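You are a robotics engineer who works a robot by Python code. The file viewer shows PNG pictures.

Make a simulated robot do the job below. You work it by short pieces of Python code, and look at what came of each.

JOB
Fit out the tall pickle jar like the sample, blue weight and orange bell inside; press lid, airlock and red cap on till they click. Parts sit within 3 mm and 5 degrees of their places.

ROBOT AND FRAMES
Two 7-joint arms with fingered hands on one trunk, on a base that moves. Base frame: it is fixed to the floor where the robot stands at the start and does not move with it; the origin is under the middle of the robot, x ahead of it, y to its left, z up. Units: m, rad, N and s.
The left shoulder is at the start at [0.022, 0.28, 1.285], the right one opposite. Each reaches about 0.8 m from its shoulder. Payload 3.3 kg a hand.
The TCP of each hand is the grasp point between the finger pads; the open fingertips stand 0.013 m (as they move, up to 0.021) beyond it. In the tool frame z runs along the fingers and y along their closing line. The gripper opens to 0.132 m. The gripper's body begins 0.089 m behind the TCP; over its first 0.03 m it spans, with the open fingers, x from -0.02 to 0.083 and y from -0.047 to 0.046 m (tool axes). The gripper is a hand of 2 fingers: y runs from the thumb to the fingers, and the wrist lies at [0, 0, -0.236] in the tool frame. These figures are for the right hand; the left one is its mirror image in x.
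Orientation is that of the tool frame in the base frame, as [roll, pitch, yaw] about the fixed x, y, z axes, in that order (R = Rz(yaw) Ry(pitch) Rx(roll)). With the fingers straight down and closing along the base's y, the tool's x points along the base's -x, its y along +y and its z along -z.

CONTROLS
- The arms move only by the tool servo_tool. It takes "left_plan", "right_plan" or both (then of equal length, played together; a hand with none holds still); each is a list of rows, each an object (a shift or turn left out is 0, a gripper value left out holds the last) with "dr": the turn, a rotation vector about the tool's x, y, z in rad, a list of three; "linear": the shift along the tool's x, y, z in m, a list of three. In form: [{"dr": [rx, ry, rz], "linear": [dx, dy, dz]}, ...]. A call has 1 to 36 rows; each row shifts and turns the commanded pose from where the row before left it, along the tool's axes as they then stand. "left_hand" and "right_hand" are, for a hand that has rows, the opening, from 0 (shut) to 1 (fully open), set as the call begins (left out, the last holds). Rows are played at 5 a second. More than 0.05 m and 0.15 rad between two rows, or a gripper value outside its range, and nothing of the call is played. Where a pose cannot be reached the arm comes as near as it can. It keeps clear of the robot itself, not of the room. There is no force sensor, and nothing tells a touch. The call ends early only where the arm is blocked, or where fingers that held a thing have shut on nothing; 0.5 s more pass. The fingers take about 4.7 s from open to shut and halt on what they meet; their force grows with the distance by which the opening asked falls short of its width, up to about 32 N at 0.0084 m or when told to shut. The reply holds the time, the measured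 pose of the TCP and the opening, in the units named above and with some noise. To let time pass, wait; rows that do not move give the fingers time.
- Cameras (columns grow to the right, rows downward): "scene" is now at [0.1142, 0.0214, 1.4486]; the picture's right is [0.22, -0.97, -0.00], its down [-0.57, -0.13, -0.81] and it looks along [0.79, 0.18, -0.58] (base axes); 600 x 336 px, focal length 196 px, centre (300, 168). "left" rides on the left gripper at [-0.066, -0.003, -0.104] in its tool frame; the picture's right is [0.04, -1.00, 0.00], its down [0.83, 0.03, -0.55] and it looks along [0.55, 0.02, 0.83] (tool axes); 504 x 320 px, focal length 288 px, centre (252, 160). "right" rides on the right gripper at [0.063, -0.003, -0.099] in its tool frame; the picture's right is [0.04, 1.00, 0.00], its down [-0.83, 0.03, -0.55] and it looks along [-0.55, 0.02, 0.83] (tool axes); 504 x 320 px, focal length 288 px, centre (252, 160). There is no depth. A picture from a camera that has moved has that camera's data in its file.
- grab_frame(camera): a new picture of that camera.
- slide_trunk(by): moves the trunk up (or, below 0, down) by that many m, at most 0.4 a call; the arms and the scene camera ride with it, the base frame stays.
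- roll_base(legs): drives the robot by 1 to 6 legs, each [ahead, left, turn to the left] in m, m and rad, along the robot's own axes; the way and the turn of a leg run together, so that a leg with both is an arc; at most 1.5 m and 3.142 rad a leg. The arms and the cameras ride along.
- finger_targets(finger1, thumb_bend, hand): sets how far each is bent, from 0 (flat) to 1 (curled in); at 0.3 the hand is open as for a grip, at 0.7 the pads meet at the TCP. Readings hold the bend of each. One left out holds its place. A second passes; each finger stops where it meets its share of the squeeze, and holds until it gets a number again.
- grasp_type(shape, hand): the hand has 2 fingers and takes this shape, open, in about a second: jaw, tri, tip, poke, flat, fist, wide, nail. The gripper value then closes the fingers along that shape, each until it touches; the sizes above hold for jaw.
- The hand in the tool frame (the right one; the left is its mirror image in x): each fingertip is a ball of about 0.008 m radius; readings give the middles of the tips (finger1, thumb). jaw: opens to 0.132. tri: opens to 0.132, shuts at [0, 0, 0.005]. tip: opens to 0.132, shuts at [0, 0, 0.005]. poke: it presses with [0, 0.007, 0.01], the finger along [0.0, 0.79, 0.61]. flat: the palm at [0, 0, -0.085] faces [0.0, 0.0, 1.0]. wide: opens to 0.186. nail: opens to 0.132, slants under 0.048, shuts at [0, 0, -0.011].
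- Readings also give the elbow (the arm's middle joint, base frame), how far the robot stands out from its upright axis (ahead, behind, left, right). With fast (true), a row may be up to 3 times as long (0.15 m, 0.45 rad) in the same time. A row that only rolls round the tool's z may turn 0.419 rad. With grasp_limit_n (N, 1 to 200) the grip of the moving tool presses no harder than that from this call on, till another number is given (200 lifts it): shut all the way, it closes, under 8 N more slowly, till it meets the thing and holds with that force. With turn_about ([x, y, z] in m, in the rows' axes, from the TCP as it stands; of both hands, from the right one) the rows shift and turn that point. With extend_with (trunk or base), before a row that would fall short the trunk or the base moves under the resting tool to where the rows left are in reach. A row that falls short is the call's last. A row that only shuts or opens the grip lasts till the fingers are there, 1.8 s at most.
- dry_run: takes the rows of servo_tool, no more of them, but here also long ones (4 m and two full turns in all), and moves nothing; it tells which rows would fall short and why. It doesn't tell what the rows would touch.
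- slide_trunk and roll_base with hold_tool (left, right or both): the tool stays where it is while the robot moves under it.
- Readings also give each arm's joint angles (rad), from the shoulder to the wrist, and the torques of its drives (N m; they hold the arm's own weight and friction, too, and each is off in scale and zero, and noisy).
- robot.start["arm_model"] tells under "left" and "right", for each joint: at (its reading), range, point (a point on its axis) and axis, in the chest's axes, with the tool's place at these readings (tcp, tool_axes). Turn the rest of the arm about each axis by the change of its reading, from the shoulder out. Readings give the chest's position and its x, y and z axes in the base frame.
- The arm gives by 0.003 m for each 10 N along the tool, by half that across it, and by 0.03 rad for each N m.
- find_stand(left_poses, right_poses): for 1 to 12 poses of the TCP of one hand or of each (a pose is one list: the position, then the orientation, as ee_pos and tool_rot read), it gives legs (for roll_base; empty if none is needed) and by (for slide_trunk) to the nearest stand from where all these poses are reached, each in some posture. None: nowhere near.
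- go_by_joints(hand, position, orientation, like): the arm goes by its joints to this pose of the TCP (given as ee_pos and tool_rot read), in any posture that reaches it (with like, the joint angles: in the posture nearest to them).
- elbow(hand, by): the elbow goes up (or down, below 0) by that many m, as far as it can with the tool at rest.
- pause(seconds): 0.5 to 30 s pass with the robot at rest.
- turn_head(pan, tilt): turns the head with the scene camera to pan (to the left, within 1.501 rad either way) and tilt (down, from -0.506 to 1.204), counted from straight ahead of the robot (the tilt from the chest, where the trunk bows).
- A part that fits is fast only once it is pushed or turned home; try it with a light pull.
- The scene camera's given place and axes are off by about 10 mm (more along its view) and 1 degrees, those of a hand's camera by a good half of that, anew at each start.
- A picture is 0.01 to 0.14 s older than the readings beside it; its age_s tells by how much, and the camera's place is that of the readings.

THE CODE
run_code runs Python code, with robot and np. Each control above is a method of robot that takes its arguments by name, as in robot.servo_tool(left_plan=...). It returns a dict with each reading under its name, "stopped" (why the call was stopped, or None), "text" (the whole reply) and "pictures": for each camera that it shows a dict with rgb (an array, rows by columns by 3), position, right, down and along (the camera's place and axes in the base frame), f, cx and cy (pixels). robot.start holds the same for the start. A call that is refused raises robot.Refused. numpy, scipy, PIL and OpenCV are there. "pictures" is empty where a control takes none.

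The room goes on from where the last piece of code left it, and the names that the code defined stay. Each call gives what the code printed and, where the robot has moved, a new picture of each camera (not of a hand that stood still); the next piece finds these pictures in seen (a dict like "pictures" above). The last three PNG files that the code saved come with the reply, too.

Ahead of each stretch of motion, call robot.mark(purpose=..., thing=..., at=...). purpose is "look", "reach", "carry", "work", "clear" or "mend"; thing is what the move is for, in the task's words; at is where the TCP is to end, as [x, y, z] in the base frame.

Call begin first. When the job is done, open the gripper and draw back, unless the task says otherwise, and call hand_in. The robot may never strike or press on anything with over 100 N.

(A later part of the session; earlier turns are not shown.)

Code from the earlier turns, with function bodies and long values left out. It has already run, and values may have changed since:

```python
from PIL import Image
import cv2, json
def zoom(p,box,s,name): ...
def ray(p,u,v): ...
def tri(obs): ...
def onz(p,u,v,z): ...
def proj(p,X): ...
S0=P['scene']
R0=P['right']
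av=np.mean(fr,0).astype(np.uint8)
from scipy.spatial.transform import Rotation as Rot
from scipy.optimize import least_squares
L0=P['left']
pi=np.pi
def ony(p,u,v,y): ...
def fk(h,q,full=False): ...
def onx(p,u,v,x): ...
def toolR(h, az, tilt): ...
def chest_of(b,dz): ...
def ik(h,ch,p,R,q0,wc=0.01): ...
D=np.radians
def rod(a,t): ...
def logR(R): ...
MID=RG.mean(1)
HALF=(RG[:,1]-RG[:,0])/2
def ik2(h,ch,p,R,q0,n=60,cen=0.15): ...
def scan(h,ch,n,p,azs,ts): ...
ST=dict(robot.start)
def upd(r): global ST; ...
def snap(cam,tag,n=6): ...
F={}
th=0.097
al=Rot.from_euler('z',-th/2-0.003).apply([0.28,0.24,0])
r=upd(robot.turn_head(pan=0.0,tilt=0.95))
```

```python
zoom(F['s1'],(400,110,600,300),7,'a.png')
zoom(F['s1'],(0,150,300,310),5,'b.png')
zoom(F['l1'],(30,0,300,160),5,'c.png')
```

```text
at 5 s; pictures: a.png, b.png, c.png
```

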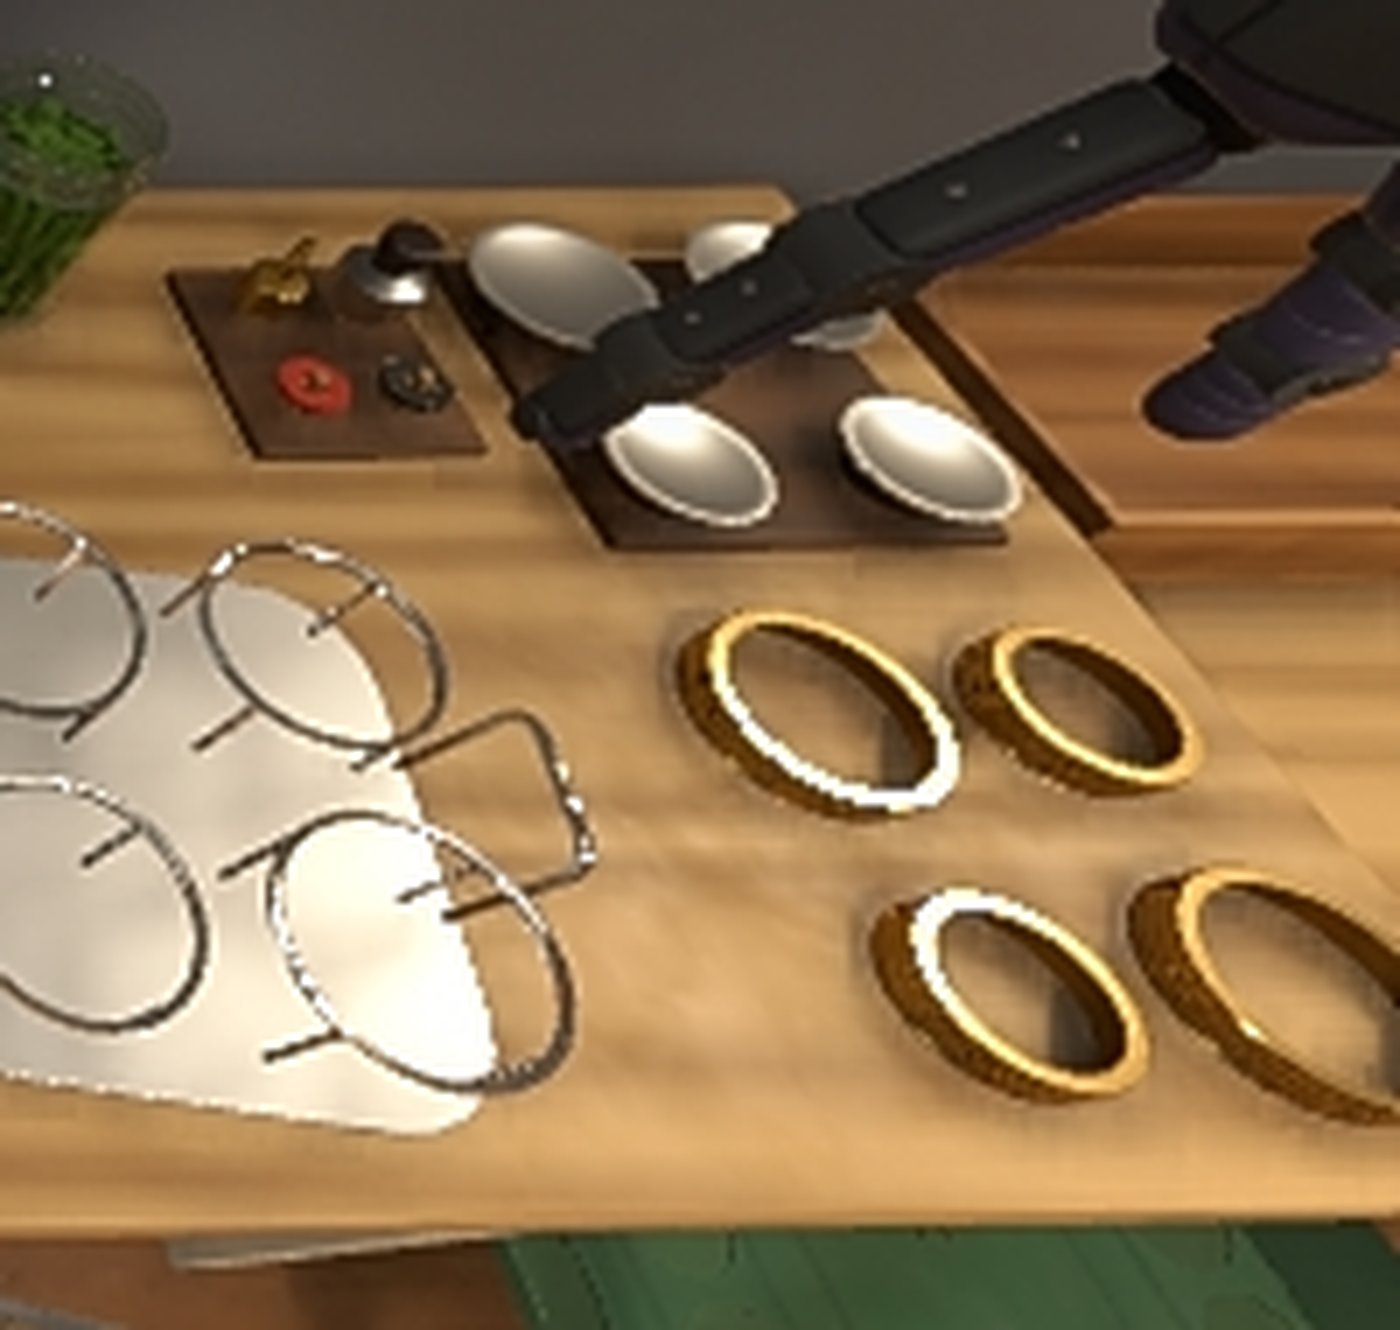

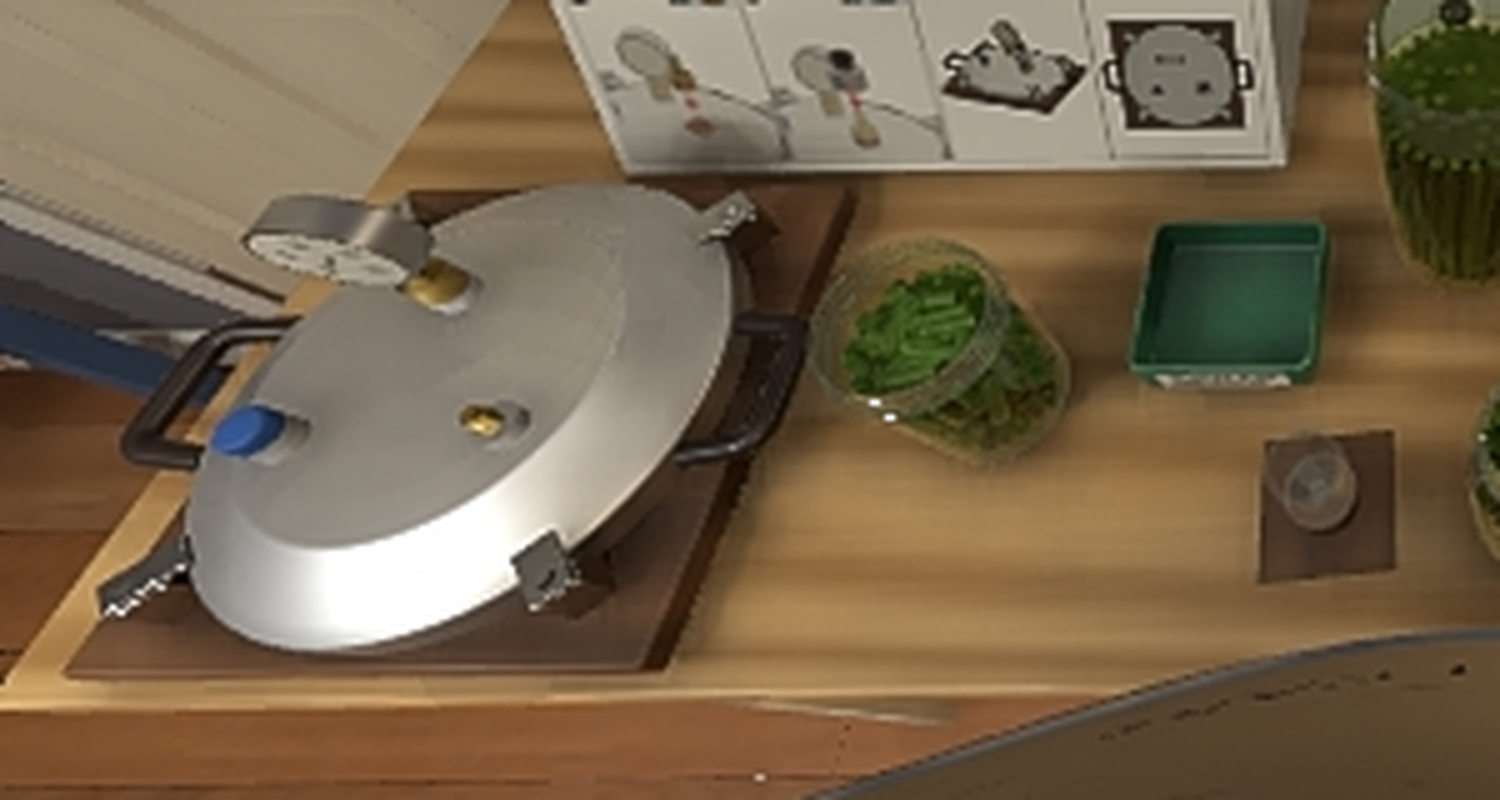

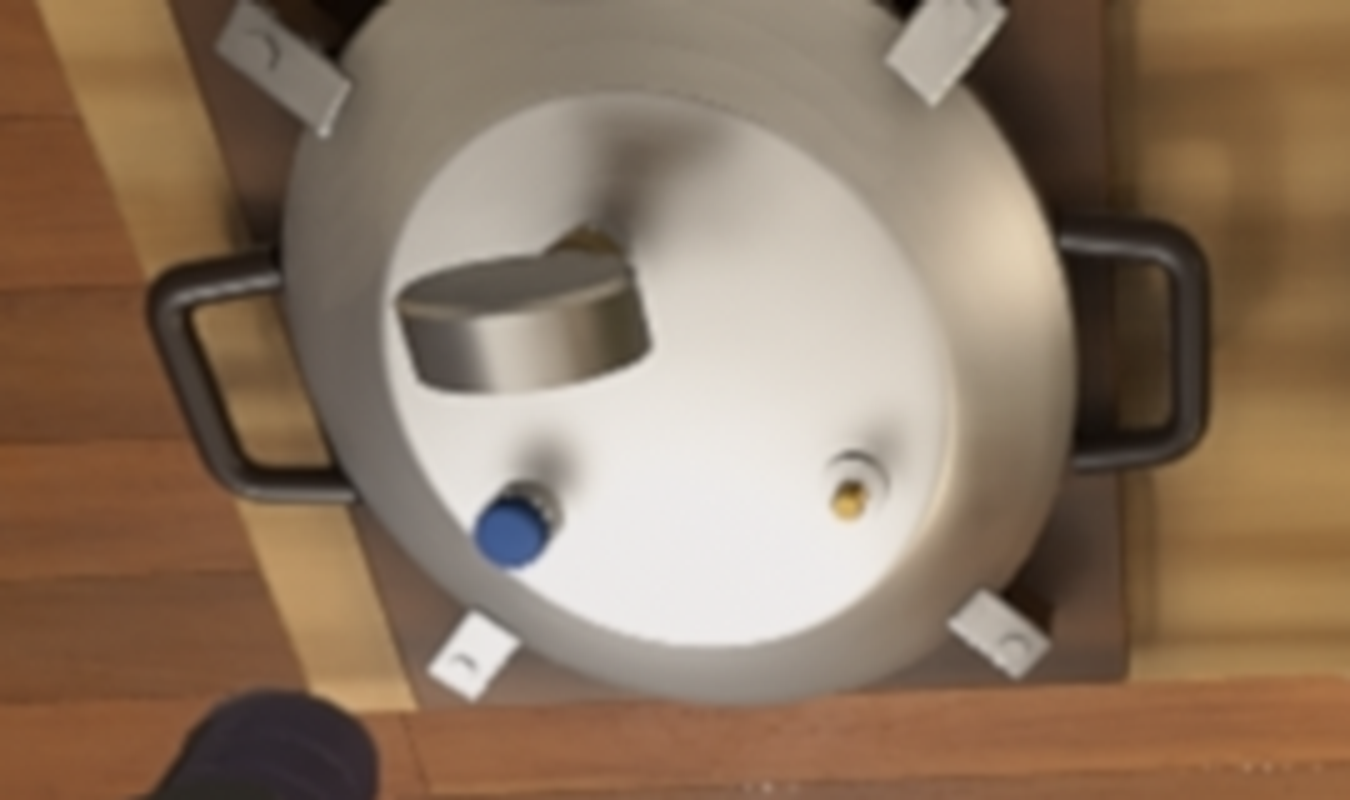

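```python
from scipy.sparse import lil_matrix
PT={}
def addp(tag,box,s,**kw):
    for n,(u,v) in kw.items(): PT.setdefault(n,{})[tag]=(box[0]+u/s,box[1]+v/s)
addp('s1',(400,110),7,sbNL=(261,455),sbNR=(489,451),sbFL=(168,272),bbNL=(617,545),bbNR=(1011,542),tBR=(781,187),redw=(314,384),ring1=(834,710),ring2=(1098,706),ring3=(1030,991),hR1=(355,768),hR2=(447,916),p1=(196,748),p2=(310,635))
addp('s1',(0,150),5,stFL=(1262,440),stFR=(1396,431),stNL=(1258,584),stNR=(1397,570),cbNR=(642,669),cbNL=(63,675),cblue=(241,431),trNL=(1128,371),trNR=(1319,371))
addp('s1',(150,60),4,bell=(850,658),cap=(850.5,776.5),signTR=(384,83),signBR=(429,491))
addp('s1',(260,70),9,scap=(764,163),knob=(961,694),wdisc=(945,738),grom=(281,740),slid=(722,374),rim=(297,793))
addp('r1',(0,0),3,sbNL=(573,445),sbNR=(373,440),sbFL=(589,604),bbNL=(291,352),tBR=(32,656),redw=(518.5,505),ring1=(154,184),bell=(1228,151),hR1=(565,154),p1=(737,182),p2=(590,285))
addp('r1',(280,130),6,knob=(236,478),wdisc=(219,417),grom=(1122,452))
addp('r0',(0,0),3,sbNL=(969,814),sbNR=(825,818),bbNL=(780,777),bbNR=(536,785),tBR=(534,949),tFR=(377,486),ring1=(724,706),ring2=(560,712),ring3=(712,578),ring4=(527,586))
addp('r0',(300,120),6,bell=(1174,607),redw=(65,997),hR1=(254,617),hR2=(294,492),p1=(438,625),p2=(380,752))
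addp('l1',(280,0),6,stFL=(803,434),stFR=(1059,403),stNL=(762,659),trNL=(615,359),trNR=(988,343))
addp('l1',(30,0),5,cbNR=(1128,680),cbNL=(418,711),cblue=(510,536),tFL=(316,714))
addp('s0',(400,150),6,sbNR=(62,296),bbNL=(143,360),bbNR=(447,385),tBR=(332,170),tFR=(889,856),ring1=(268,463),ring2=(474,480),ring3=(374,644),ring4=(618,672))
addp('s0',(20,150),6,cbNR=(678,529),cbNL=(244,484),cblue=(462,294),tFL=(176,511))
addp('s0',(200,110),8,stFR=(368,913),stNL=(160,1045),stNR=(326,1050),bell=(876,875),cap=(842,1048),signTR=(352,71),signBR=(338,645),scap=(823,122),knob=(1032,511),wdisc=(1031,546),slid=(823,256),trNL=(85,801))
addp('s0',(140,100),5,sbNL=(1214,490),sbFL=(1186,401),redw=(1247,453))
CAL={c:np.zeros(6) for c in('scene','right','left')};FC={}
def cam(p,cal=None,fc=None):
    if isinstance(p,str):
        if fc is None: fc=FC.get(p)
        p=F[p]
    c=CAL[p['cam']] if cal is None else cal
    if fc is not None: c=c+fc
    R=np.stack([p['right'],p['down'],p['along']],1)
    R2=R@cv2.Rodrigues(np.array(c[3:6]))[0]
    q=dict(p);q['position']=p['position']+R@c[:3];q['right'],q['down'],q['along']=R2.T
    return q
def ba():
    names=[n for n in PT if len(PT[n])>1];cs=['scene','right','left'];tags=sorted({t for n in names for t in PT[n]})
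    X0=np.array([tri([(cam(t),*uv) for t,uv in PT[n].items()])[0] for n in names])
    x0=np.r_[np.concatenate([CAL[c] for c in cs]),np.zeros(6*len(tags)),X0.ravel()]
    def f(x,show=False):
        cal={c:x[6*i:6*i+6] for i,c in enumerate(cs)};fc=x[18:18+6*len(tags)].reshape(-1,6);X=x[18+6*len(tags):].reshape(-1,3)
        cm={t:cam(F[t],cal[F[t]['cam']],fc[i]) for i,t in enumerate(tags)}
        r=[]
        for n,Xi in zip(names,X):
            e=[proj(cm[t],Xi)-uv for t,uv in PT[n].items()]
            if show: print(n,Xi,{t:tuple(np.round(a,1).tolist()) for t,a in zip(PT[n],e)})
            r+= [a/0.35 for a in e]
        for c in cs: r.append(cal[c]/(np.array([.007,.007,.01,.012,.012,.012])*(1 if c=='scene' else .6)))
        r.append((fc/np.array([.0005]*3+[.001]*3)).ravel())
        return np.concatenate(r)
    s=least_squares(f,x0,loss='soft_l1',f_scale=2,x_scale=0.01)
    f(s.x,True);sd=np.sqrt(np.diag(np.linalg.inv(s.jac.T@s.jac)))
    for i,c in enumerate(cs): CAL[c]=s.x[6*i:6*i+6];print(c,CAL[c],sd[6*i:6*i+6])
    for i,t in enumerate(tags): FC[t]=s.x[18+6*i:24+6*i]
    return dict(zip(names,s.x[18+6*len(tags):].reshape(-1,3)))
XP=ba()
```

```text
sbNL [ 0.7509 -0.1896  0.8606] {'s1': (-0.2, -0.0), 'r1': (-0.3, 0.1), 'r0': (0.3, -0.3), 's0': (0.1, -0.2)}
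sbNR [ 0.7615 -0.2969  0.8604] {'s1': (-0.3, -0.0), 'r1': (-0.2, -0.0), 'r0': (0.1, 0.2), 's0': (0.1, 0.5)}
sbFL [ 0.8624 -0.1776  0.8621] {'s1': (-0.0, -0.0), 'r1': (-0.0, -0.0), 's0': (-0.0, -0.1)}
bbNL [ 0.7137 -0.3329  0.8607] {'s1': (-0.3, -0.1), 'r1': (-0.6, -0.0), 'r0': (0.3, -0.2), 's0': (-0.2, -0.1)}
bbNR [ 0.7279 -0.5094  0.8619] {'s1': (0.1, -0.1), 'r0': (-0.0, -0.1), 's0': (-0.2, -0.0)}
tBR [ 0.9586 -0.5357  0.8556] {'s1': (0.2, -0.5), 'r1': (0.2, -0.2), 'r0': (0.0, -0.1), 's0': (0.2, -0.2)}
redw [ 0.7828 -0.2155  0.8769] {'s1': (0.0, -0.1), 'r1': (-0.1, 0.0), 'r0': (0.1, -0.2), 's0': (0.0, -0.1)}
ring1 [ 0.6329 -0.3748  0.87  ] {'s1': (-0.3, 0.3), 'r1': (-0.2, 0.1), 'r0': (0.1, 0.2), 's0': (0.0, 0.3)}
ring2 [ 0.6432 -0.4833  0.87  ] {'s1': (-0.2, 0.2), 'r0': (0.0, 0.5), 's0': (0.2, 0.5)}
ring3 [ 0.5244 -0.3843  0.8708] {'s1': (-0.1, 0.5), 'r0': (-0.2, 0.5), 's0': (-0.4, 0.2)}
hR1 [ 0.5962 -0.1822  0.8648] {'s1': (2.2, 0.0), 'r1': (9.1, 0.1), 'r0': (-0.9, -0.0)}
hR2 [ 0.5359 -0.1831  0.8731] {'s1': (-0.0, 0.0), 'r0': (-0.0, 0.0)}
p1 [ 0.6011 -0.1172  0.8607] {'s1': (0.1, 0.0), 'r1': (-0.1, 0.1), 'r0': (0.2, -0.2)}
p2 [ 0.6527 -0.1744  0.872 ] {'s1': (0.4, -0.5), 'r1': (4.4, -0.4), 'r0': (-23.0, 0.3)}
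stFL [0.503  0.3738 0.8621] {'s1': (-0.0, 0.1), 'l1': (0.0, -0.0)}
stFR [0.5143 0.303  0.86  ] {'s1': (-0.2, -0.1), 'l1': (-0.0, 0.1), 's0': (0.5, 0.0)}
stNL [0.434  0.3606 0.8603] {'s1': (0.1, -0.0), 'l1': (-0.0, 0.0), 's0': (-0.0, -0.0)}
stNR [0.4457 0.2921 0.8604] {'s1': (0.0, -0.0), 's0': (-0.1, 0.0)}
cbNR [0.3747 0.6368 0.8751] {'s1': (0.1, -0.3), 'l1': (0.0, 0.1), 's0': (-0.3, 0.2)}
cbNL [0.3498 0.9047 0.8755] {'s1': (-0.1, 0.4), 'l1': (-0.1, -0.1), 's0': (0.4, -0.2)}
cblue [0.4508 0.8311 0.9398] {'s1': (0.0, -0.3), 'l1': (-0.1, 0.2), 's0': (0.2, 0.3)}
trNL [0.5268 0.4458 0.8882] {'s1': (0.3, -0.1), 'l1': (-0.1, 0.1), 's0': (-0.1, -0.1)}
trNR [0.5348 0.3458 0.8835] {'s1': (-0.3, 0.4), 'l1': (0.2, -0.2)}
bell [0.5545 0.0818 0.8921] {'s1': (-0.0, -0.7), 'r1': (-0.2, -0.1), 'r0': (0.3, -0.1), 's0': (-0.0, 0.1)}
cap [0.4834 0.0832 0.8704] {'s1': (0.1, -0.1), 's0': (-0.1, 0.1)}
signTR [0.8173 0.405  1.1264] {'s1': (0.1, -0.1), 's0': (-0.1, 0.1)}
signBR [0.6777 0.3975 0.8578] {'s1': (-0.1, 0.1), 's0': (0.1, -0.1)}
scap [0.8084 0.1568 1.1231] {'s1': (0.0, -0.1), 's0': (-0.1, 0.1)}
knob [0.8276 0.0393 0.8919] {'s1': (-0.1, 0.1), 'r1': (0.0, -0.0), 's0': (0.1, -0.2)}
wdisc [0.8261 0.0387 0.8672] {'s1': (0.0, 0.2), 'r1': (-0.0, 0.1), 's0': (-0.0, -0.0)}
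grom [0.791  0.2973 0.8849] {'s1': (-0.0, 0.1), 'r1': (-0.0, 0.1)}
slid [0.8097 0.1566 1.0507] {'s1': (-0.0, 0.0), 's0': (0.0, -0.1)}
tFR [ 0.4749 -0.575   0.8558] {'r0': (0.0, -0.3), 's0': (0.1, -0.4)}
ring4 [ 0.5321 -0.4927  0.8726] {'r0': (-0.0, 0.0), 's0': (-0.0, 0.1)}
tFL [0.3349 0.9549 0.8557] {'l1': (0.1, -0.2), 's0': (-0.2, -0.1)}
scene [ 0.0052  0.0126  0.0089 -0.0076  0.006   0.0134] [0.0034 0.0033 0.0037 0.0042 0.003  0.0033]
right [ 0.0037  0.0003 -0.0133  0.0084 -0.0006  0.0021] [0.0033 0.0027 0.0038 0.0038 0.0033 0.0029]
left [-0.0005  0.0018 -0.0054  0.005   0.0083  0.0073] [0.0034 0.0033 0.0039 0.0057 0.0055 0.0042]
at 5 s; pictures: none, as the robot has not moved
```

```python
for n in('hR1','hR2','p2'): PT.pop(n)
PT['rim']['s0']=(262.0,164.3)
STAND0={'s0','r0','l0'};B0=np.zeros(3)
def shiftcam(q,b):
    R=rod([0,0,1],b[2]);q=dict(q);q['position']=R@q['position']+np.r_[b[:2],0]
    for k in('right','down','along'):q[k]=R@q[k]
    return q
def ba(show=True):
    global B0
    names=[n for n in PT if len(PT[n])>1];cs=['scene','right','left'];tags=sorted({t for n in names for t in PT[n]})
    X0=np.array([tri([(cam(t),*uv) for t,uv in PT[n].items()])[0] for n in names])
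    x0=np.r_[np.concatenate([CAL[c] for c in cs]),np.zeros(6*len(tags)),X0.ravel(),B0]
    def f(x,show=False):
        cal={c:x[6*i:6*i+6] for i,c in enumerate(cs)};fc=x[18:18+6*len(tags)].reshape(-1,6);X=x[18+6*len(tags):-3].reshape(-1,3)
        cm={t:cam(F[t],cal[F[t]['cam']],fc[i]) for i,t in enumerate(tags)}
        for t in tags:
            if t in STAND0: cm[t]=shiftcam(cm[t],x[-3:])
        r=[x[-3:]/0.02]
        for n,Xi in zip(names,X):
            e=[proj(cm[t],Xi)-uv for t,uv in PT[n].items()]
            if show: print(n,Xi,round(float(np.abs(e).max()),1))
            r+= [a/0.35 for a in e]
        for c in cs: r.append(cal[c]/(np.array([.007,.007,.01,.012,.012,.012])*(1 if c=='scene' else .6)))
        r.append((fc/np.array([.0005]*3+[.001]*3)).ravel())
        return np.concatenate(r)
    s=least_squares(f,x0,loss='soft_l1',f_scale=2,x_scale=0.01)
    f(s.x,show);sd=np.sqrt(np.diag(np.linalg.inv(s.jac.T@s.jac)))
    for i,c in enumerate(cs): CAL[c]=s.x[6*i:6*i+6];print(c,CAL[c],sd[6*i:6*i+6])
    for i,t in enumerate(tags): FC[t]=s.x[18+6*i:24+6*i]
    B0=s.x[-3:];print('B0',B0,sd[-3:])
    return dict(zip(names,s.x[18+6*len(tags):-3].reshape(-1,3)))
XP=ba()
def pose(h,st=None):
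    st=ST if st is None else st
    return np.array(st[h+'_ee_pos']),Rot.from_euler('xyz',st[h+'_tool_rot']).as_matrix()
def overlay(p,curves,box,s,name,gain=1.0,dots=True):
    im=Image.fromarray(p['rgb']).crop(box);im=np.array(im.resize((im.width*s,im.height*s),Image.BICUBIC))
    im=np.clip(im*gain,0,255).astype(np.uint8)
    cols=[(255,0,255),(0,255,255),(255,255,0),(0,255,0),(255,60,60),(90,140,255)]
    for i,X in enumerate(curves):
        uv=(proj(p,X)-box[:2])*s-0.5
        for a in np.atleast_2d(uv):
            if np.abs(a).max()<1e4: cv2.circle(im,(int(round(a[0]*16)),int(round(a[1]*16))),20,cols[i%6],-1,cv2.LINE_AA,4)
    Image.fromarray(im).save(name)
def ball(p,c,r,n=30):
    d=c-p['position'];d/=np.linalg.norm(d);a=np.cross(d,[0.3,0.5,0.1]);a/=np.linalg.norm(a);b=np.cross(d,a);t=np.linspace(0,2*pi,n,endpoint=False)[:,None]
    return c+r*(np.cos(t)*a+np.sin(t)*b)
def tips(h,st):
    T,R=pose(h,st);return [T+R@np.array(a) for a in st[h+'_fingertips']]
for t,h,nm in(('r1','right','a.png'),('l1','left','b.png')):
    p=cam(t);overlay(p,[ball(p,c,0.008) for c in tips(h,p['st'])],(0,100,504,260),3,nm,1.5)
p=cam('s1');overlay(p,[ball(p,c,0.008,12) for h in('left','right') for c in tips(h,p['st'])],(0,60,600,200),3,'c.png',1.5)
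```

```text
sbNL [ 0.7551 -0.1916  0.8555] 0.2
sbNR [ 0.7661 -0.2998  0.8552] 0.4
sbFL [ 0.8679 -0.1793  0.8566] 0.1
bbNL [ 0.7181 -0.3363  0.8554] 0.3
bbNR [ 0.7329 -0.5143  0.8563] 0.2
tBR [ 0.9654 -0.5397  0.8503] 0.4
redw [ 0.7873 -0.2176  0.872 ] 0.1
ring1 [ 0.6368 -0.379   0.8646] 0.3
ring2 [ 0.6475 -0.4883  0.8643] 0.5
ring3 [ 0.5276 -0.3887  0.8649] 0.4
p1 [ 0.6037 -0.1191  0.8556] 0.3
stFL [0.5037 0.3758 0.8571] 0.0
stFR [0.5152 0.3046 0.8547] 0.4
stNL [0.4343 0.3624 0.8548] 0.1
stNR [0.4464 0.2935 0.8545] 0.1
cbNR [0.374  0.6403 0.8697] 0.3
cbNL [0.3483 0.9106 0.8697] 0.5
cblue [0.45   0.8362 0.9349] 0.3
trNL [0.5274 0.4482 0.8834] 0.3
trNR [0.5358 0.3478 0.8787] 0.4
bell [0.5559 0.0817 0.8875] 0.6
cap [0.4849 0.0829 0.8645] 0.1
signTR [0.8204 0.4083 1.1232] 0.2
signBR [0.68   0.4002 0.8525] 0.1
scap [0.8124 0.1579 1.1197] 0.2
knob [0.8319 0.0396 0.8871] 0.2
wdisc [0.8303 0.0389 0.8622] 0.2
grom [0.7934 0.2995 0.881 ] 0.1
slid [0.8137 0.1577 1.0467] 0.0
rim [0.6526 0.2745 1.0293] 0.3
tFR [ 0.4788 -0.5822  0.8486] 0.5
ring4 [ 0.5359 -0.4985  0.8663] 0.0
tFL [0.3332 0.9613 0.8498] 0.3
scene [ 0.0042  0.0142  0.0098 -0.0057  0.0047  0.0117] [0.0033 0.0035 0.0036 0.0043 0.004  0.0037]
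right [ 0.0002  0.001  -0.0116  0.009   0.0029 -0.0003] [0.0038 0.003  0.0043 0.0038 0.0039 0.0036]
left [-0.0032  0.0012 -0.0046  0.0079  0.0069  0.0054] [0.0042 0.0035 0.0038 0.0065 0.0058 0.0047]
B0 [-0.002  -0.0029  0.0001] [0.0026 0.0024 0.0025]
at 5 s; pictures: a.png, b.png, c.png
```

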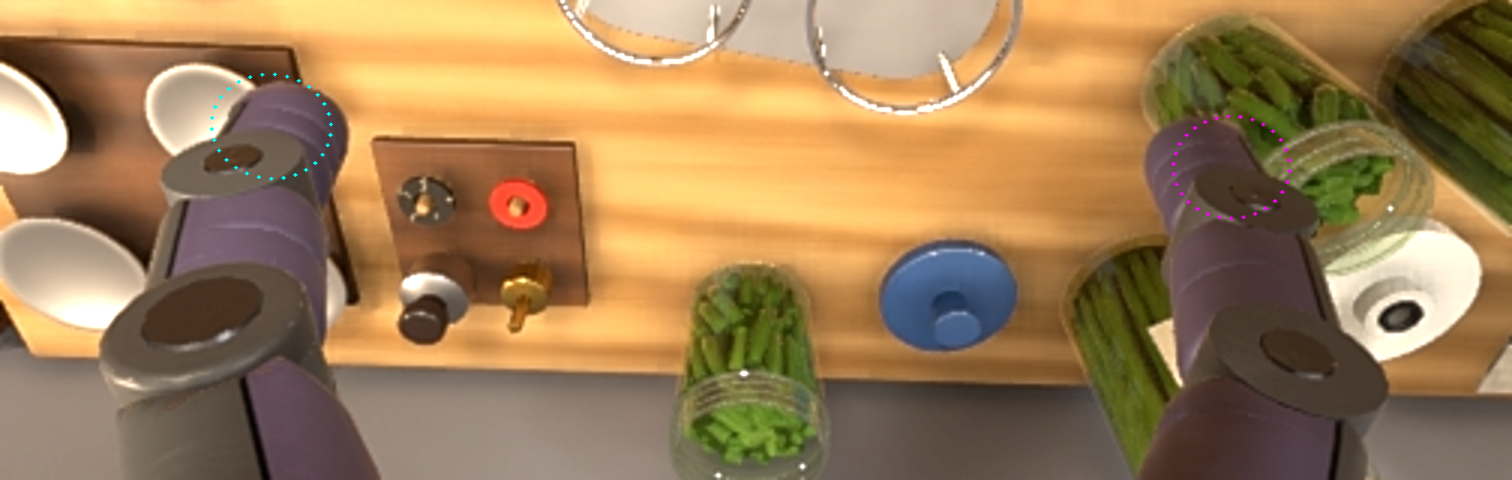

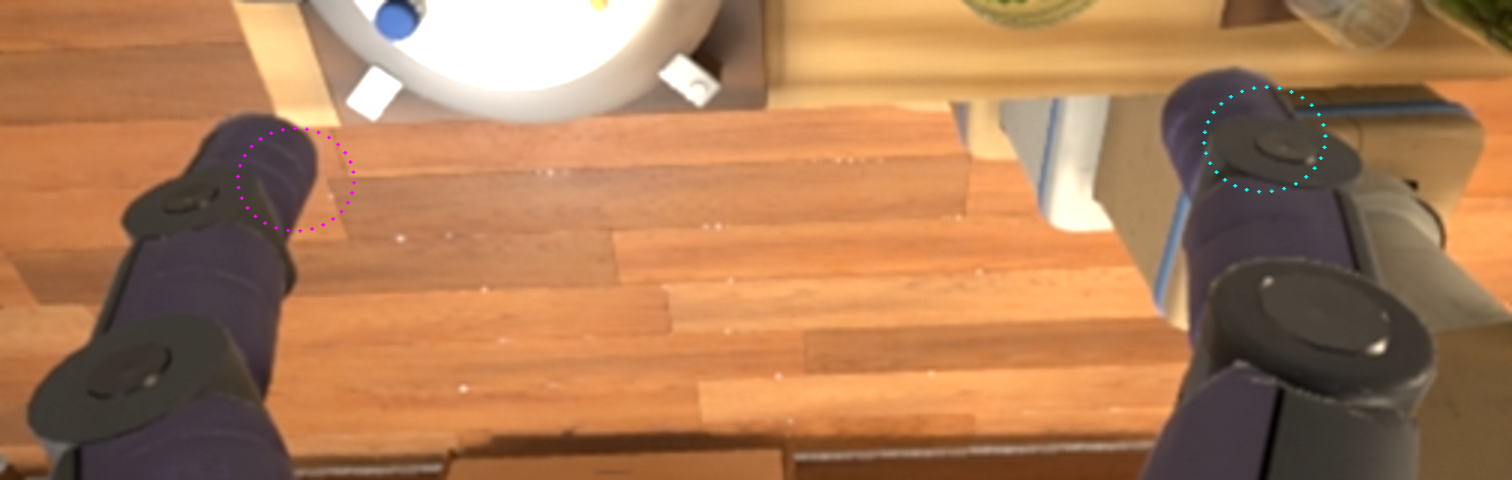

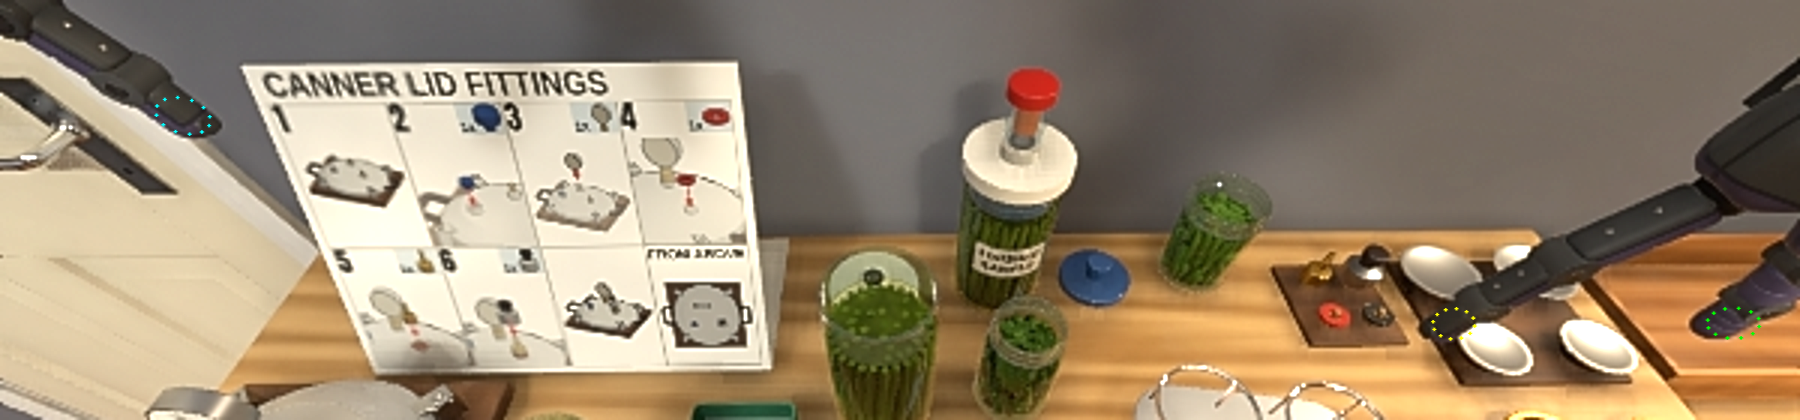

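```python
TIP=[('r1','right',0,(1202/3,100+170/3),1.5),('r1','right',1,(288/3,100+137/3),1.5),('l1','left',0,(258/3,100+166/3),1.5),('l1','left',1,(1225/3,100+123/3),1.5),
     ('s1','left',1,(191/3,60+117/3),1.0),('s1','right',0,(1444/3,60+323/3),1.0),('s1','right',1,(1718/3,60+321/3),1.0)]
import inspect
def ba(show=True):
    global B0
    names=[n for n in PT if len(PT[n])>1];cs=['scene','right','left'];tags=sorted({t for n in names for t in PT[n]})
    X0=np.array([tri([(cam(t),*uv) for t,uv in PT[n].items()])[0] for n in names])
    x0=np.r_[np.concatenate([CAL[c] for c in cs]),np.zeros(6*len(tags)),X0.ravel(),B0]
    TP=[tips(h,F[t]['st'])[i] for t,h,i,uv,sg in TIP]
    def f(x,show=False):
        cal={c:x[6*i:6*i+6] for i,c in enumerate(cs)};fc=x[18:18+6*len(tags)].reshape(-1,6);X=x[18+6*len(tags):-3].reshape(-1,3)
        cm={t:cam(F[t],cal[F[t]['cam']],fc[i]) for i,t in enumerate(tags)}
        for t in tags:
            if t in STAND0: cm[t]=shiftcam(cm[t],x[-3:])
        r=[x[-3:]/0.01]
        for n,Xi in zip(names,X):
            e=[proj(cm[t],Xi)-uv for t,uv in PT[n].items()]
            if show: print(n,Xi,round(float(np.abs(e).max()),1))
            r+= [a/0.35 for a in e]
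        for (t,h,i,uv,sg),c in zip(TIP,TP):
            e=proj(cam(F[t],cal[F[t]['cam']]),c)-uv;r.append(e/sg)
            if show: print(t,h,i,e)
        for c in cs: r.append(cal[c]/(np.array([.008,.008,.02,.012,.012,.012])*(1 if c=='scene' else .6)))
        r.append((fc/np.array([.0003]*3+[.0007]*3)).ravel())
        return np.concatenate(r)
    s=least_squares(f,x0,loss='soft_l1',f_scale=2,x_scale=0.01)
    f(s.x,show);sd=np.sqrt(np.diag(np.linalg.inv(s.jac.T@s.jac)))
    for i,c in enumerate(cs): CAL[c]=s.x[6*i:6*i+6];print(c,CAL[c],sd[6*i:6*i+6])
    for i,t in enumerate(tags): FC[t]=s.x[18+6*i:24+6*i]
    B0=s.x[-3:];print('B0',B0,sd[-3:])
    return dict(zip(names,s.x[18+6*len(tags):-3].reshape(-1,3)))
XP=ba()
def chest(dz=0): return np.array(ST['chest position'])+[0,0,dz],np.array(ST['chest axes']).T
def dense(p0,R0_,wps,blend=0.0):
    # wps: list of (p,R); returns dense poses with rounded corners
    Ps=[np.array(p0,float)]+[np.array(w[0],float) for w in wps];Rs=[R0_]+[w[1] for w in wps]
    L=[max(np.linalg.norm(Ps[i+1]-Ps[i]),0.33*np.linalg.norm(logR(Rs[i].T@Rs[i+1])),1e-6) for i in range(len(wps))]
    S=np.r_[0,np.cumsum(L)]
    def at(s):
        i=min(max(np.searchsorted(S,s,'right')-1,0),len(L)-1);u=(s-S[i])/L[i]
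        p=Ps[i]+(Ps[i+1]-Ps[i])*u;R=Rs[i]@cv2.Rodrigues(logR(Rs[i].T@Rs[i+1])*u)[0]
        for k in (i,i+1):
            if 0<k<len(L) and blend>0:
                b=min(blend,L[k-1]/2,L[k]/2)
                if abs(s-S[k])<b:
                    w=(s-S[k]+b)/(2*b);A=Ps[k]+(Ps[k-1]-Ps[k])*b/L[k-1];C=Ps[k]+(Ps[k+1]-Ps[k])*b/L[k]
                    p=(1-w)**2*A+2*w*(1-w)*Ps[k]+w*w*C
        return p,R
    return at,S[-1]
def mkrows(p0,R0_,wps,step=0.03,blend=0.05,n=None,ease=True):
    at,Ltot=dense(p0,R0_,wps,blend)
    def prof(n):
        v=np.ones(n)
        if ease and n>=4: v[0]=v[-1]=0.4
        if ease and n>=7: v[1]=v[-2]=0.75
        return v
    if n is None:
        n=1
        while Ltot/prof(n).sum()>step: n+=1
    v=prof(n);ss=np.cumsum(v)/v.sum()*Ltot
    rows=[];p,R=np.array(p0),R0_;poses=[]
    for s in ss:
        p2,R2=at(s);rows.append({'dr':logR(R.T@R2).tolist(),'linear':(R.T@(p2-p)).tolist()});p,R=p2,R2;poses.append((p,R))
    return rows,poses
def dry(h,wps,step=0.1):
    rows,_=mkrows(*pose(h),wps,step=step,ease=False)
    if len(rows)>36: rows,_=mkrows(*pose(h),wps,n=36,ease=False)
    r=robot.dry_run(**{h+'_plan':rows});print(len(rows),r['text']);return _
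def go(h,wps,step=0.03,blend=0.05,hand=None,n=None,**kw):
    rows,_=mkrows(*pose(h),wps,step,blend,n)
    a={h+'_plan':rows};a.update(kw)
    if hand is not None:a[h+'_hand']=hand
    r=upd(robot.servo_tool(**a));p,R=pose(h)
    print(h,len(rows),'rows; pos',p,'err mm',np.round((p-wps[-1][0])*1000,1),'rot err',logR(R@wps[-1][1].T),'gap',ST[h+'_finger_gap'],'q',ST[h+'_joint angles'],'chest',ST['chest position'])
    return r
W=XP['knob'].copy();JR=XP['rim'].copy()
for az,t in [(185,0),(185,-15),(200,-20),(240,0),(100,0),(20,20)]:
    R=toolR('right',D(az),D(t));R2=toolR('right',D(az+35),D(t))
    print(az,t);dry('right',[(W+[0,0,.1],R),(W+[0,0,-.005],R),(W+[-.03,-.02,.2],R),(JR+[0,-.15,.06],R2),(JR+[0,0,.06],R2),(JR+[0,0,-.01],R2)],0.05)
```

```text
sbNL [ 0.7497 -0.191   0.8632] 0.2
sbNR [ 0.7605 -0.2986  0.863 ] 0.4
sbFL [ 0.8618 -0.179   0.8646] 0.1
bbNL [ 0.7128 -0.3347  0.863 ] 0.3
bbNR [ 0.7272 -0.5118  0.864 ] 0.1
tBR [ 0.9584 -0.5377  0.8584] 0.4
redw [ 0.7816 -0.2169  0.8796] 0.1
ring1 [ 0.6318 -0.3769  0.8721] 0.3
ring2 [ 0.6424 -0.4857  0.8717] 0.5
ring3 [ 0.5233 -0.3863  0.872 ] 0.5
p1 [ 0.5994 -0.1186  0.8631] 0.3
stFL [0.5012 0.3729 0.8639] 0.1
stFR [0.5124 0.3023 0.8614] 0.3
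stNL [0.4323 0.3595 0.8617] 0.2
stNR [0.4442 0.2912 0.8612] 0.1
cbNR [0.3729 0.6347 0.8767] 0.3
cbNL [0.3479 0.9021 0.8768] 0.5
cblue [0.4486 0.8285 0.9413] 0.4
trNL [0.5249 0.4446 0.89  ] 0.4
trNR [0.533  0.3451 0.8852] 0.4
bell [0.5522 0.0809 0.8948] 0.6
cap [0.482  0.0821 0.8711] 0.2
signTR [0.8152 0.4048 1.1286] 0.2
signBR [0.6761 0.3965 0.86  ] 0.0
scap [0.8074 0.1562 1.1249] 0.2
knob [0.8262 0.0385 0.8948] 0.2
wdisc [0.8247 0.0378 0.8701] 0.1
grom [0.7884 0.2965 0.8886] 0.1
slid [0.8086 0.1559 1.0526] 0.0
rim [0.6486 0.2722 1.0349] 0.3
tFR [ 0.4752 -0.5794  0.8545] 0.4
ring4 [ 0.5319 -0.4957  0.8728] 0.0
tFL [0.3329 0.9522 0.8573] 0.3
r1 right 0 [0.0146 0.7285]
r1 right 1 [-0.2498 -0.9478]
l1 left 0 [ 0.4602 -0.5207]
l1 left 1 [0.2384 0.1451]
s1 left 1 [-0.5773  0.2098]
s1 right 0 [-0.2944 -0.248 ]
s1 right 1 [-0.1071  0.1593]
scene [ 0.0048  0.0152  0.006  -0.0032  0.0068  0.0121] [0.0016 0.0014 0.0007 0.0029 0.0022 0.0017]
right [ 0.0018 -0.0001 -0.0178  0.0073  0.001   0.0011] [0.0007 0.0007 0.0008 0.0028 0.0027 0.002 ]
left [ 0.0026  0.003  -0.0044  0.0031  0.0068  0.0061] [0.0009 0.0008 0.0008 0.0045 0.004  0.003 ]
B0 [-0.0006 -0.0007 -0.0004] [0.0012 0.0013 0.0018]
185 0
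22 right hand would fall short: row 5, 6, 7, 8, 17, 18, 19, 20, 21 (row 5: joint 1, 2, 5 at its end (1 is at the shoulder); short by 0.039 m and 0.0 rad; another posture of the arm reaches the last pose; with extend_with the robot looks for a place from which the rows are in reach)
right fingertips at the last pose, as now bent (base frame): [[0.599, 0.329, 1.02], [0.694, 0.216, 1.02]]
185 -15
22 right hand would fall short: row 6, 7, 8, 9, 18, 19, 20, 21 (row 6: joint 1, 2 at its end (1 is at the shoulder); short by 0.044 m and 0.035 rad; another posture of the arm reaches the last pose; with extend_with the robot looks for a place from which the rows are in reach)
right fingertips at the last pose, as now bent (base frame): [[0.6, 0.33, 1.02], [0.695, 0.217, 1.02]]
200 -20
22 right hand would fall short: row 6, 7, 8, 9, 18, 19, 20, 21 (row 6: joint 1, 2 at its end (1 is at the shoulder); short by 0.012 m and 0.017 rad; another posture of the arm reaches the last pose; with extend_with the robot looks for a place from which the rows are in reach)
right fingertips at the last pose, as now bent (base frame): [[0.587, 0.317, 1.02], [0.708, 0.232, 1.02]]
240 0
22 right hand would fall short: row 5, 6, 7, 8, 14, 15, 16, 17, 18, 19, 20, 21 (row 5: joint 1, 2, 5 at its end (1 is at the shoulder); short by 0.039 m and 0.105 rad; another posture of the arm reaches the last pose; with extend_with the robot looks for a place from which the rows are in reach)
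right fingertips at the last pose, as now bent (base frame): [[0.573, 0.266, 1.02], [0.72, 0.279, 1.02]]
100 0
25 right hand would fall short: row 7, 8, 9, 10, 11, 12, 23, 24, 25 (row 7: joint 1, 2, 5 at its end (1 is at the shoulder); short by 0.032 m and 0.14 rad; another posture of the arm reaches the last pose; with extend_with the robot looks for a place from which the rows are in reach)
right fingertips at the last pose, as now bent (base frame): [[0.699, 0.325, 1.02], [0.594, 0.22, 1.02]]
20 20
34 right hand would fall short: row 14, 15, 16, 17, 18, 19, 20, 31, 32, 33, 34 (row 14: joint 1, 7 at its end (1 is at the shoulder); short by 0.011 m and 0.087 rad; another posture of the arm reaches the last pose; with extend_with the robot looks for a place from which the rows are in reach)
right fingertips at the last pose, as now bent (base frame): [[0.708, 0.232, 1.02], [0.587, 0.317, 1.02]]
at 5 s; pictures: scene
```

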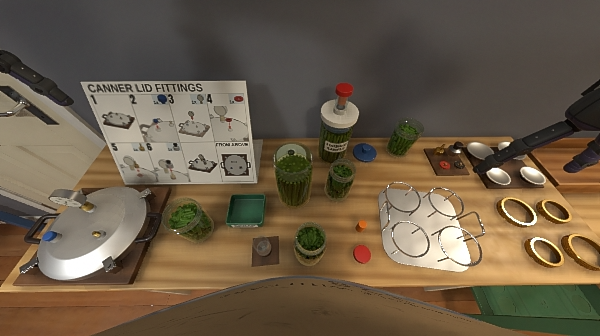

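```python
for uv in [(452,137),(413.5,89),(386,55.5)]: print(uv,ony(cam('l0'),*uv,0))
rng=np.random.default_rng(0)
def sols(h,ch,p,R,N=14,show=True):
    out=[]
    seeds=[[0.6,0.4,-0.7,1.4,-0.2,-1.2,1.3],[2.2,0,-2,1.4,-1.1,0.6,-1.3],[2.2,0,-2,1.4,-1.1,0.6,2],[1.4,0.5,-1.5,1.4,-1.1,-0.3,2],[1.4,0.5,-1.5,1.4,-1.1,-0.3,-2]]+[MID+HALF*rng.uniform(-.7,.7,7) for i in range(N-5)]
    for s in seeds[:N]:
        r=ik2(h,ch,p,R,s,n=60)
        if r[1]<0.001 and all(np.abs(r[0]-o[0]).max()>0.5 for o in out): out.append(r)
    out.sort(key=lambda r:-r[2])
    if show:
        for r in out: print('    ',np.round(r[0],2),'m %.2f'%r[2],np.round(r[3],2))
    return out
LID=XP['grom'].copy()
for h,n,p,az,ts,dzs in [('right','W',W,10,(10,20),(0,)),('right','Wp',JR+[0,0,.05],45,(10,20),(0.19,)),('left','lid',LID,-20,(5,10,15),(0,-.05)),('left','lidp',JR+[0,0,.045],-30,(5,10),(.19,)),('left','airp',JR+[0,0,.12],-30,(0,15,25),(.19,)),('left','air',(.473,.331,.93),-45,(0,25),(.19,)),('right','capp',JR+[0,0,.125],45,(0,15,25),(.19,)),('right','cap',(.482,.082,.87),45,(0,25),(.19,))]:
    for t in ts:
        for dz in dzs:
            print(n,t,dz);sols(h,chest(dz),p,toolR(h,D(az),D(t)),N=5)
```

```text
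(452, 137) [0.1005 0.     0.8468]
(413.5, 89) [0.1352 0.     0.6649]
(386, 55.5) [0.1696 0.     0.4752]
W 10 0
     [ 1.56  0.24 -2.05  0.94 -1.02  0.15 -2.44] m 0.45 [ 0.61 -0.07  1.27]
     [ 0.78 -0.02  0.1   1.03 -0.81 -1.65  2.22] m 0.36 [ 0.54 -0.03  1.1 ]
     [ 0.7  -0.05 -0.04  1.16 -0.08 -1.68  1.62] m 0.32 [ 0.52 -0.01  1.08]
W 20 0
     [ 1.52  0.42 -1.94  1.27 -0.93 -0.18 -2.37] m 0.53 [ 0.6  -0.12  1.26]
     [ 0.6  -0.01  0.06  1.33 -0.71 -1.57  2.15] m 0.39 [ 0.5  -0.03  1.06]
     [ 0.54 -0.04 -0.04  1.4  -0.1  -1.58  1.64] m 0.36 [ 0.49 -0.02  1.05]
Wp 10 0.19
     [ 1.56 -0.16 -1.95  1.36 -1.08 -0.07 -2.3 ] m 0.24 [0.59 0.05 1.46]
     [ 0.42 -0.29 -0.68  1.5   0.18 -1.83  1.44] m 0.12 [0.44 0.06 1.23]
Wp 20 0.19
     [ 1.51 -0.03 -1.91  1.59 -1.01 -0.36 -2.26] m 0.37 [0.6  0.01 1.44]
     [ 0.29 -0.22 -0.65  1.69  0.04 -1.69  1.52] m 0.18 [0.41 0.04 1.21]
lid 5 0
lid 5 -0.05
     [ 1.14 -0.39 -0.2   0.43 -0.42 -1.5   1.98] m 0.01 [0.53 0.42 1.15]
lid 10 0
     [ 0.94 -0.34 -0.31  0.62 -0.34 -1.41  1.93] m 0.06 [0.51 0.43 1.14]
lid 10 -0.05
     [ 1.08 -0.32 -0.25  0.57 -0.81 -1.46  2.35] m 0.08 [0.53 0.43 1.13]
     [ 0.93 -0.37 -0.26  0.82 -0.25 -1.61  1.82] m 0.03 [0.51 0.42 1.09]
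     [ 1.67 -0.4  -2.55  0.64 -0.74  0.68 -2.18] m 0.00 [0.54 0.41 1.23]
lid 15 0
     [ 0.8  -0.31 -0.35  0.87 -0.3  -1.44  1.9 ] m 0.10 [0.49 0.43 1.11]
     [ 1.49 -0.32 -2.2   0.58 -0.91  0.28 -2.48] m 0.08 [0.54 0.42 1.24]
lid 15 -0.05
     [ 1.62 -0.26 -2.11  0.75 -0.99  0.26 -2.44] m 0.14 [0.55 0.44 1.23]
     [ 0.93 -0.3  -0.24  0.85 -0.83 -1.53  2.35] m 0.10 [0.51 0.44 1.09]
     [ 0.81 -0.34 -0.31  1.02 -0.18 -1.61  1.77] m 0.06 [0.49 0.42 1.06]
lidp 5 0.19
     [ 1.57 -0.18 -1.98  1.28 -1.12  0.04 -2.27] m 0.22 [0.55 0.46 1.46]
     [ 0.47 -0.28 -0.67  1.44  0.22 -1.89  1.46] m 0.12 [0.42 0.42 1.24]
lidp 10 0.19
     [ 1.55 -0.11 -1.95  1.42 -1.09 -0.11 -2.23] m 0.30 [0.56 0.48 1.45]
     [ 0.4  -0.24 -0.67  1.55  0.18 -1.83  1.49] m 0.16 [0.4  0.43 1.23]
airp 0 0.19
     [ 1.81 -0.24 -2.03  1.27 -1.13  0.36 -2.22] m 0.16 [0.55 0.44 1.53]
airp 15 0.19
     [ 1.77 -0.04 -1.92  1.68 -1.08 -0.08 -2.04] m 0.36 [0.56 0.5  1.52]
     [ 0.44 -0.27 -0.63  1.77  0.07 -2.01  1.58] m 0.00 [0.41 0.43 1.23]
airp 25 0.19
     [ 1.71  0.05 -1.9   1.87 -1.06 -0.37 -1.98] m 0.41 [0.56 0.52 1.5 ]
     [ 0.36 -0.15 -0.74  1.93  0.22 -1.86  1.52] m 0.14 [0.39 0.46 1.21]
air 0 0.19
     [-0.06  0.05 -0.75  1.7  -0.16 -1.62  1.6 ] m 0.39 [0.27 0.51 1.18]
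     [ 1.06  0.02 -2.04  1.6  -1.1  -0.53 -2.44] m 0.36 [0.51 0.51 1.32]
air 25 0.19
     [ 0.08  0.52 -1.16  1.9  -0.2  -1.01  2.14] m 0.62 [0.28 0.63 1.21]
     [-0.28  0.3  -0.7   1.9  -0.16 -1.04  1.61] m 0.62 [0.2  0.57 1.2 ]
     [ 1.12  0.19 -2.51  1.9  -0.08 -0.93 -2.88] m 0.06 [0.51 0.57 1.32]
capp 0 0.19
     [ 1.83 -0.31 -2.05  1.2  -1.13  0.42 -2.29] m 0.09 [0.57 0.09 1.53]
capp 15 0.19
     [ 1.78 -0.08 -1.91  1.62 -1.07 -0.04 -2.12] m 0.32 [0.6  0.03 1.52]
     [ 0.5  -0.27 -0.72  1.71  0.27 -2.01  1.42] m 0.00 [0.46 0.06 1.24]
capp 25 0.19
     [ 1.72  0.02 -1.88  1.82 -1.03 -0.33 -2.07] m 0.42 [ 0.61 -0.    1.51]
     [ 0.38 -0.19 -0.75  1.89  0.27 -1.86  1.42] m 0.14 [0.43 0.04 1.22]
cap 0 0.19
     [-0.2   0.17 -0.56  1.64 -0.14 -1.38  1.6 ] m 0.57 [ 0.29 -0.09  1.19]
     [ 0.92  0.27 -2.11  1.58 -0.83 -0.63 -2.6 ] m 0.40 [ 0.54 -0.08  1.29]
cap 25 0.19
     [ 0.04  0.67 -1.3   1.74  0.11 -0.74  2.18] m 0.78 [ 0.35 -0.21  1.23]
     [-0.37  0.43 -0.65  1.74 -0.07 -0.74  1.72] m 0.78 [ 0.25 -0.16  1.21]
at 5 s; pictures: none, as the robot has not moved
```

```python
print('j3',tri([(cam('r1'),750/3,739/3),(cam('s1'),150+1043/4,60+272/4)]))
print('j2',tri([(cam('s0'),299.5,177.7),(cam('s1'),260+752/9,70+884/9)]))
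print('j1',tri([(cam('s0'),261.8,211.5),(cam('s1'),150+645/4,60+705/4)]))
def simj(h,q1,n=8):
    q0=np.array(ST[h+'_joint angles']);cp,cR=chest()
    for u in np.linspace(0,1,n+1):
        T,R,pts,_=fk(h,q0+(q1-q0)*u,True);print('  ',np.round(cp+cR@T,3),np.round(cR@R[:,2],2),np.round(cp+cR@pts[3],2))
RW=toolR('right',D(215),D(-10))
o=sols('right',chest(),(0.73,-0.03,1.08),RW,N=5);simj('right',o[0][0])
RL=toolR('left',D(-25),D(10))
dry('left',[(LID+[-.03,.02,.28],RL),(LID,RL)],0.05)
o=sols('left',chest(),(0.66,0.42,1.2),RL,N=14);simj('left',o[0][0])
print('cur');o=sols('left',chest(),*pose('left'),N=14)
```

```text
j3 (array([ 0.8476, -0.0807,  0.9711]), [0.0007, 0.0007])
j2 (array([0.6687, 0.1408, 0.979 ]), [0.0004, 0.0004])
j1 (array([0.4845, 0.2183, 0.9785]), [0.0002, 0.0002])
     [ 2.14  0.72 -2.05  1.77 -1.24  0.3   0.51] m 0.23 [ 0.54 -0.2   1.4 ]
   [ 0.566 -0.116  1.154] [-0.  0. -1.] [ 0.39 -0.25  1.49]
   [ 0.579 -0.15   1.151] [ 0.11  0.18 -0.98] [ 0.35 -0.29  1.44]
   [ 0.592 -0.156  1.13 ] [ 0.19  0.36 -0.91] [ 0.33 -0.32  1.38]
   [ 0.61  -0.132  1.102] [ 0.2   0.51 -0.83] [ 0.34 -0.34  1.32]
   [ 0.631 -0.086  1.079] [ 0.15  0.61 -0.77] [ 0.38 -0.33  1.28]
   [ 0.649 -0.034  1.065] [ 0.07  0.64 -0.77] [ 0.44 -0.32  1.27]
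   [0.666 0.003 1.056] [ 0.01  0.56 -0.83] [ 0.49 -0.28  1.29]
   [0.69  0.007 1.056] [ 0.02  0.37 -0.93] [ 0.53 -0.25  1.33]
   [ 0.73 -0.03  1.08] [ 0.14  0.1  -0.98] [ 0.54 -0.2   1.4 ]
14 left hand would fall short: row 4, 5, 6, 7, 8, 9, 10, 11, 12, 13, 14 (row 4: the arm would meet the robot's body; short by 0.047 m and 0.07 rad; the last pose is in reach with the trunk moved by -0.1 m; with extend_with the robot looks for a place from which the rows are in reach)
left fingertips at the last pose, as now bent (base frame): [[0.82, 0.364, 0.885], [0.757, 0.229, 0.886]]
     [ 2.46  0.3  -2.03  1.7  -1.16  0.67 -2.27] m 0.31 [0.45 0.59 1.5 ]
   [0.561 0.657 1.242] [-0.  0. -1.] [0.44 0.47 1.51]
   [0.449 0.832 1.333] [-0.03  0.42 -0.9 ] [0.43 0.5  1.52]
   [0.24  0.878 1.459] [-0.37  0.64 -0.67] [0.43 0.51 1.53]
   [0.042 0.745 1.574] [-0.79  0.46 -0.41] [0.42 0.52 1.53]
   [-0.023  0.484  1.631] [-0.97 -0.05 -0.26] [0.42 0.53 1.53]
   [0.094 0.227 1.6  ] [-0.76 -0.58 -0.29] [0.43 0.53 1.53]
   [0.333 0.11  1.487] [-0.29 -0.81 -0.51] [0.43 0.55 1.52]
   [0.564 0.192 1.332] [ 0.11 -0.58 -0.8 ] [0.44 0.57 1.51]
   [0.66 0.42 1.2 ] [ 0.16 -0.07 -0.98] [0.45 0.59 1.5 ]
cur
     [ 2.66 -0.23  2.08  1.74  1.2   1.   -1.41] m 0.17 [0.42 0.48 1.53]
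     [-0.27  2.57  0.48  1.7  -1.41  0.93 -2.54] m 0.00 [0.35 0.66 1.52]
at 5 s; pictures: scene
```

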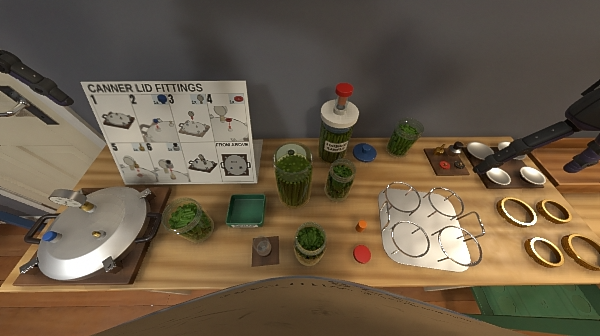

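```python
def rpy(R): return Rot.from_matrix(R).as_euler('xyz').tolist()
robot.mark(purpose='reach',thing='blue weight',at=[0.826,0.038,0.89])
r=upd(robot.go_by_joints(hand='right',position=[0.74,-0.025,1.07],orientation=rpy(RW),like=[2.1,0.65,-2.05,1.7,-1.24,0.3,0.51]));print(r['text'])
snap('right','r2');snap('scene','s2')
zoom(F['r2'],(0,0,504,320),3,'a.png')
```

```text
t: 9.9
left_ee_pos: [0.5635, 0.6569, 1.2425]
left_tool_rot: [3.139, -0.003, -3.048]
left_finger_gap: 0.1318
left_shape: jaw
left_bend: [0.3, 0.3]
left_fingertips: [[0.0001, 0.0742, 0.0055], [-0.0001, -0.0751, 0.0053]]
left_joint angles: [2.532, -0.271, 1.869, 1.705, 1.461, 0.901, -1.342]
left_joint torques: [9.96, -0.88, -2.97, -2.94, 0.02, -0.01, 0.05]
left_elbow: [0.4466, 0.4744, 1.5157]
right_ee_pos: [0.7393, -0.0244, 1.0705]
right_tool_rot: [-3.141, 0.174, -2.531]
right_finger_gap: 0.132
right_shape: jaw
right_bend: [0.3, 0.3]
right_fingertips: [[-0.0006, 0.0745, 0.005], [0.0001, -0.0742, 0.006]]
right_joint angles: [2.117, 0.7, -2.068, 1.737, -1.21, 0.293, 0.51]
right_joint torques: [13.1, -1.46, 5.52, -1.87, 0.2, -0.1, 0.04]
right_elbow: [0.5436, -0.1943, 1.3992]
trunk travel left (down, up): [-0.566, 0.195]
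robot x, y, heading: [0.2716, 0.2274, 0.093]
stands out: [0.495, 0.297, 0.483, 0.523]
chest position: [0.2767, 0.2291, 1.2849]
chest axes: [[0.9956, 0.093, -0.0119], [-0.093, 0.9957, 0.0004], [0.0119, 0.0007, 0.9999]]
head pan, tilt: [0.0, 0.948]
at 10 s; pictures: scene, right, a.png
```

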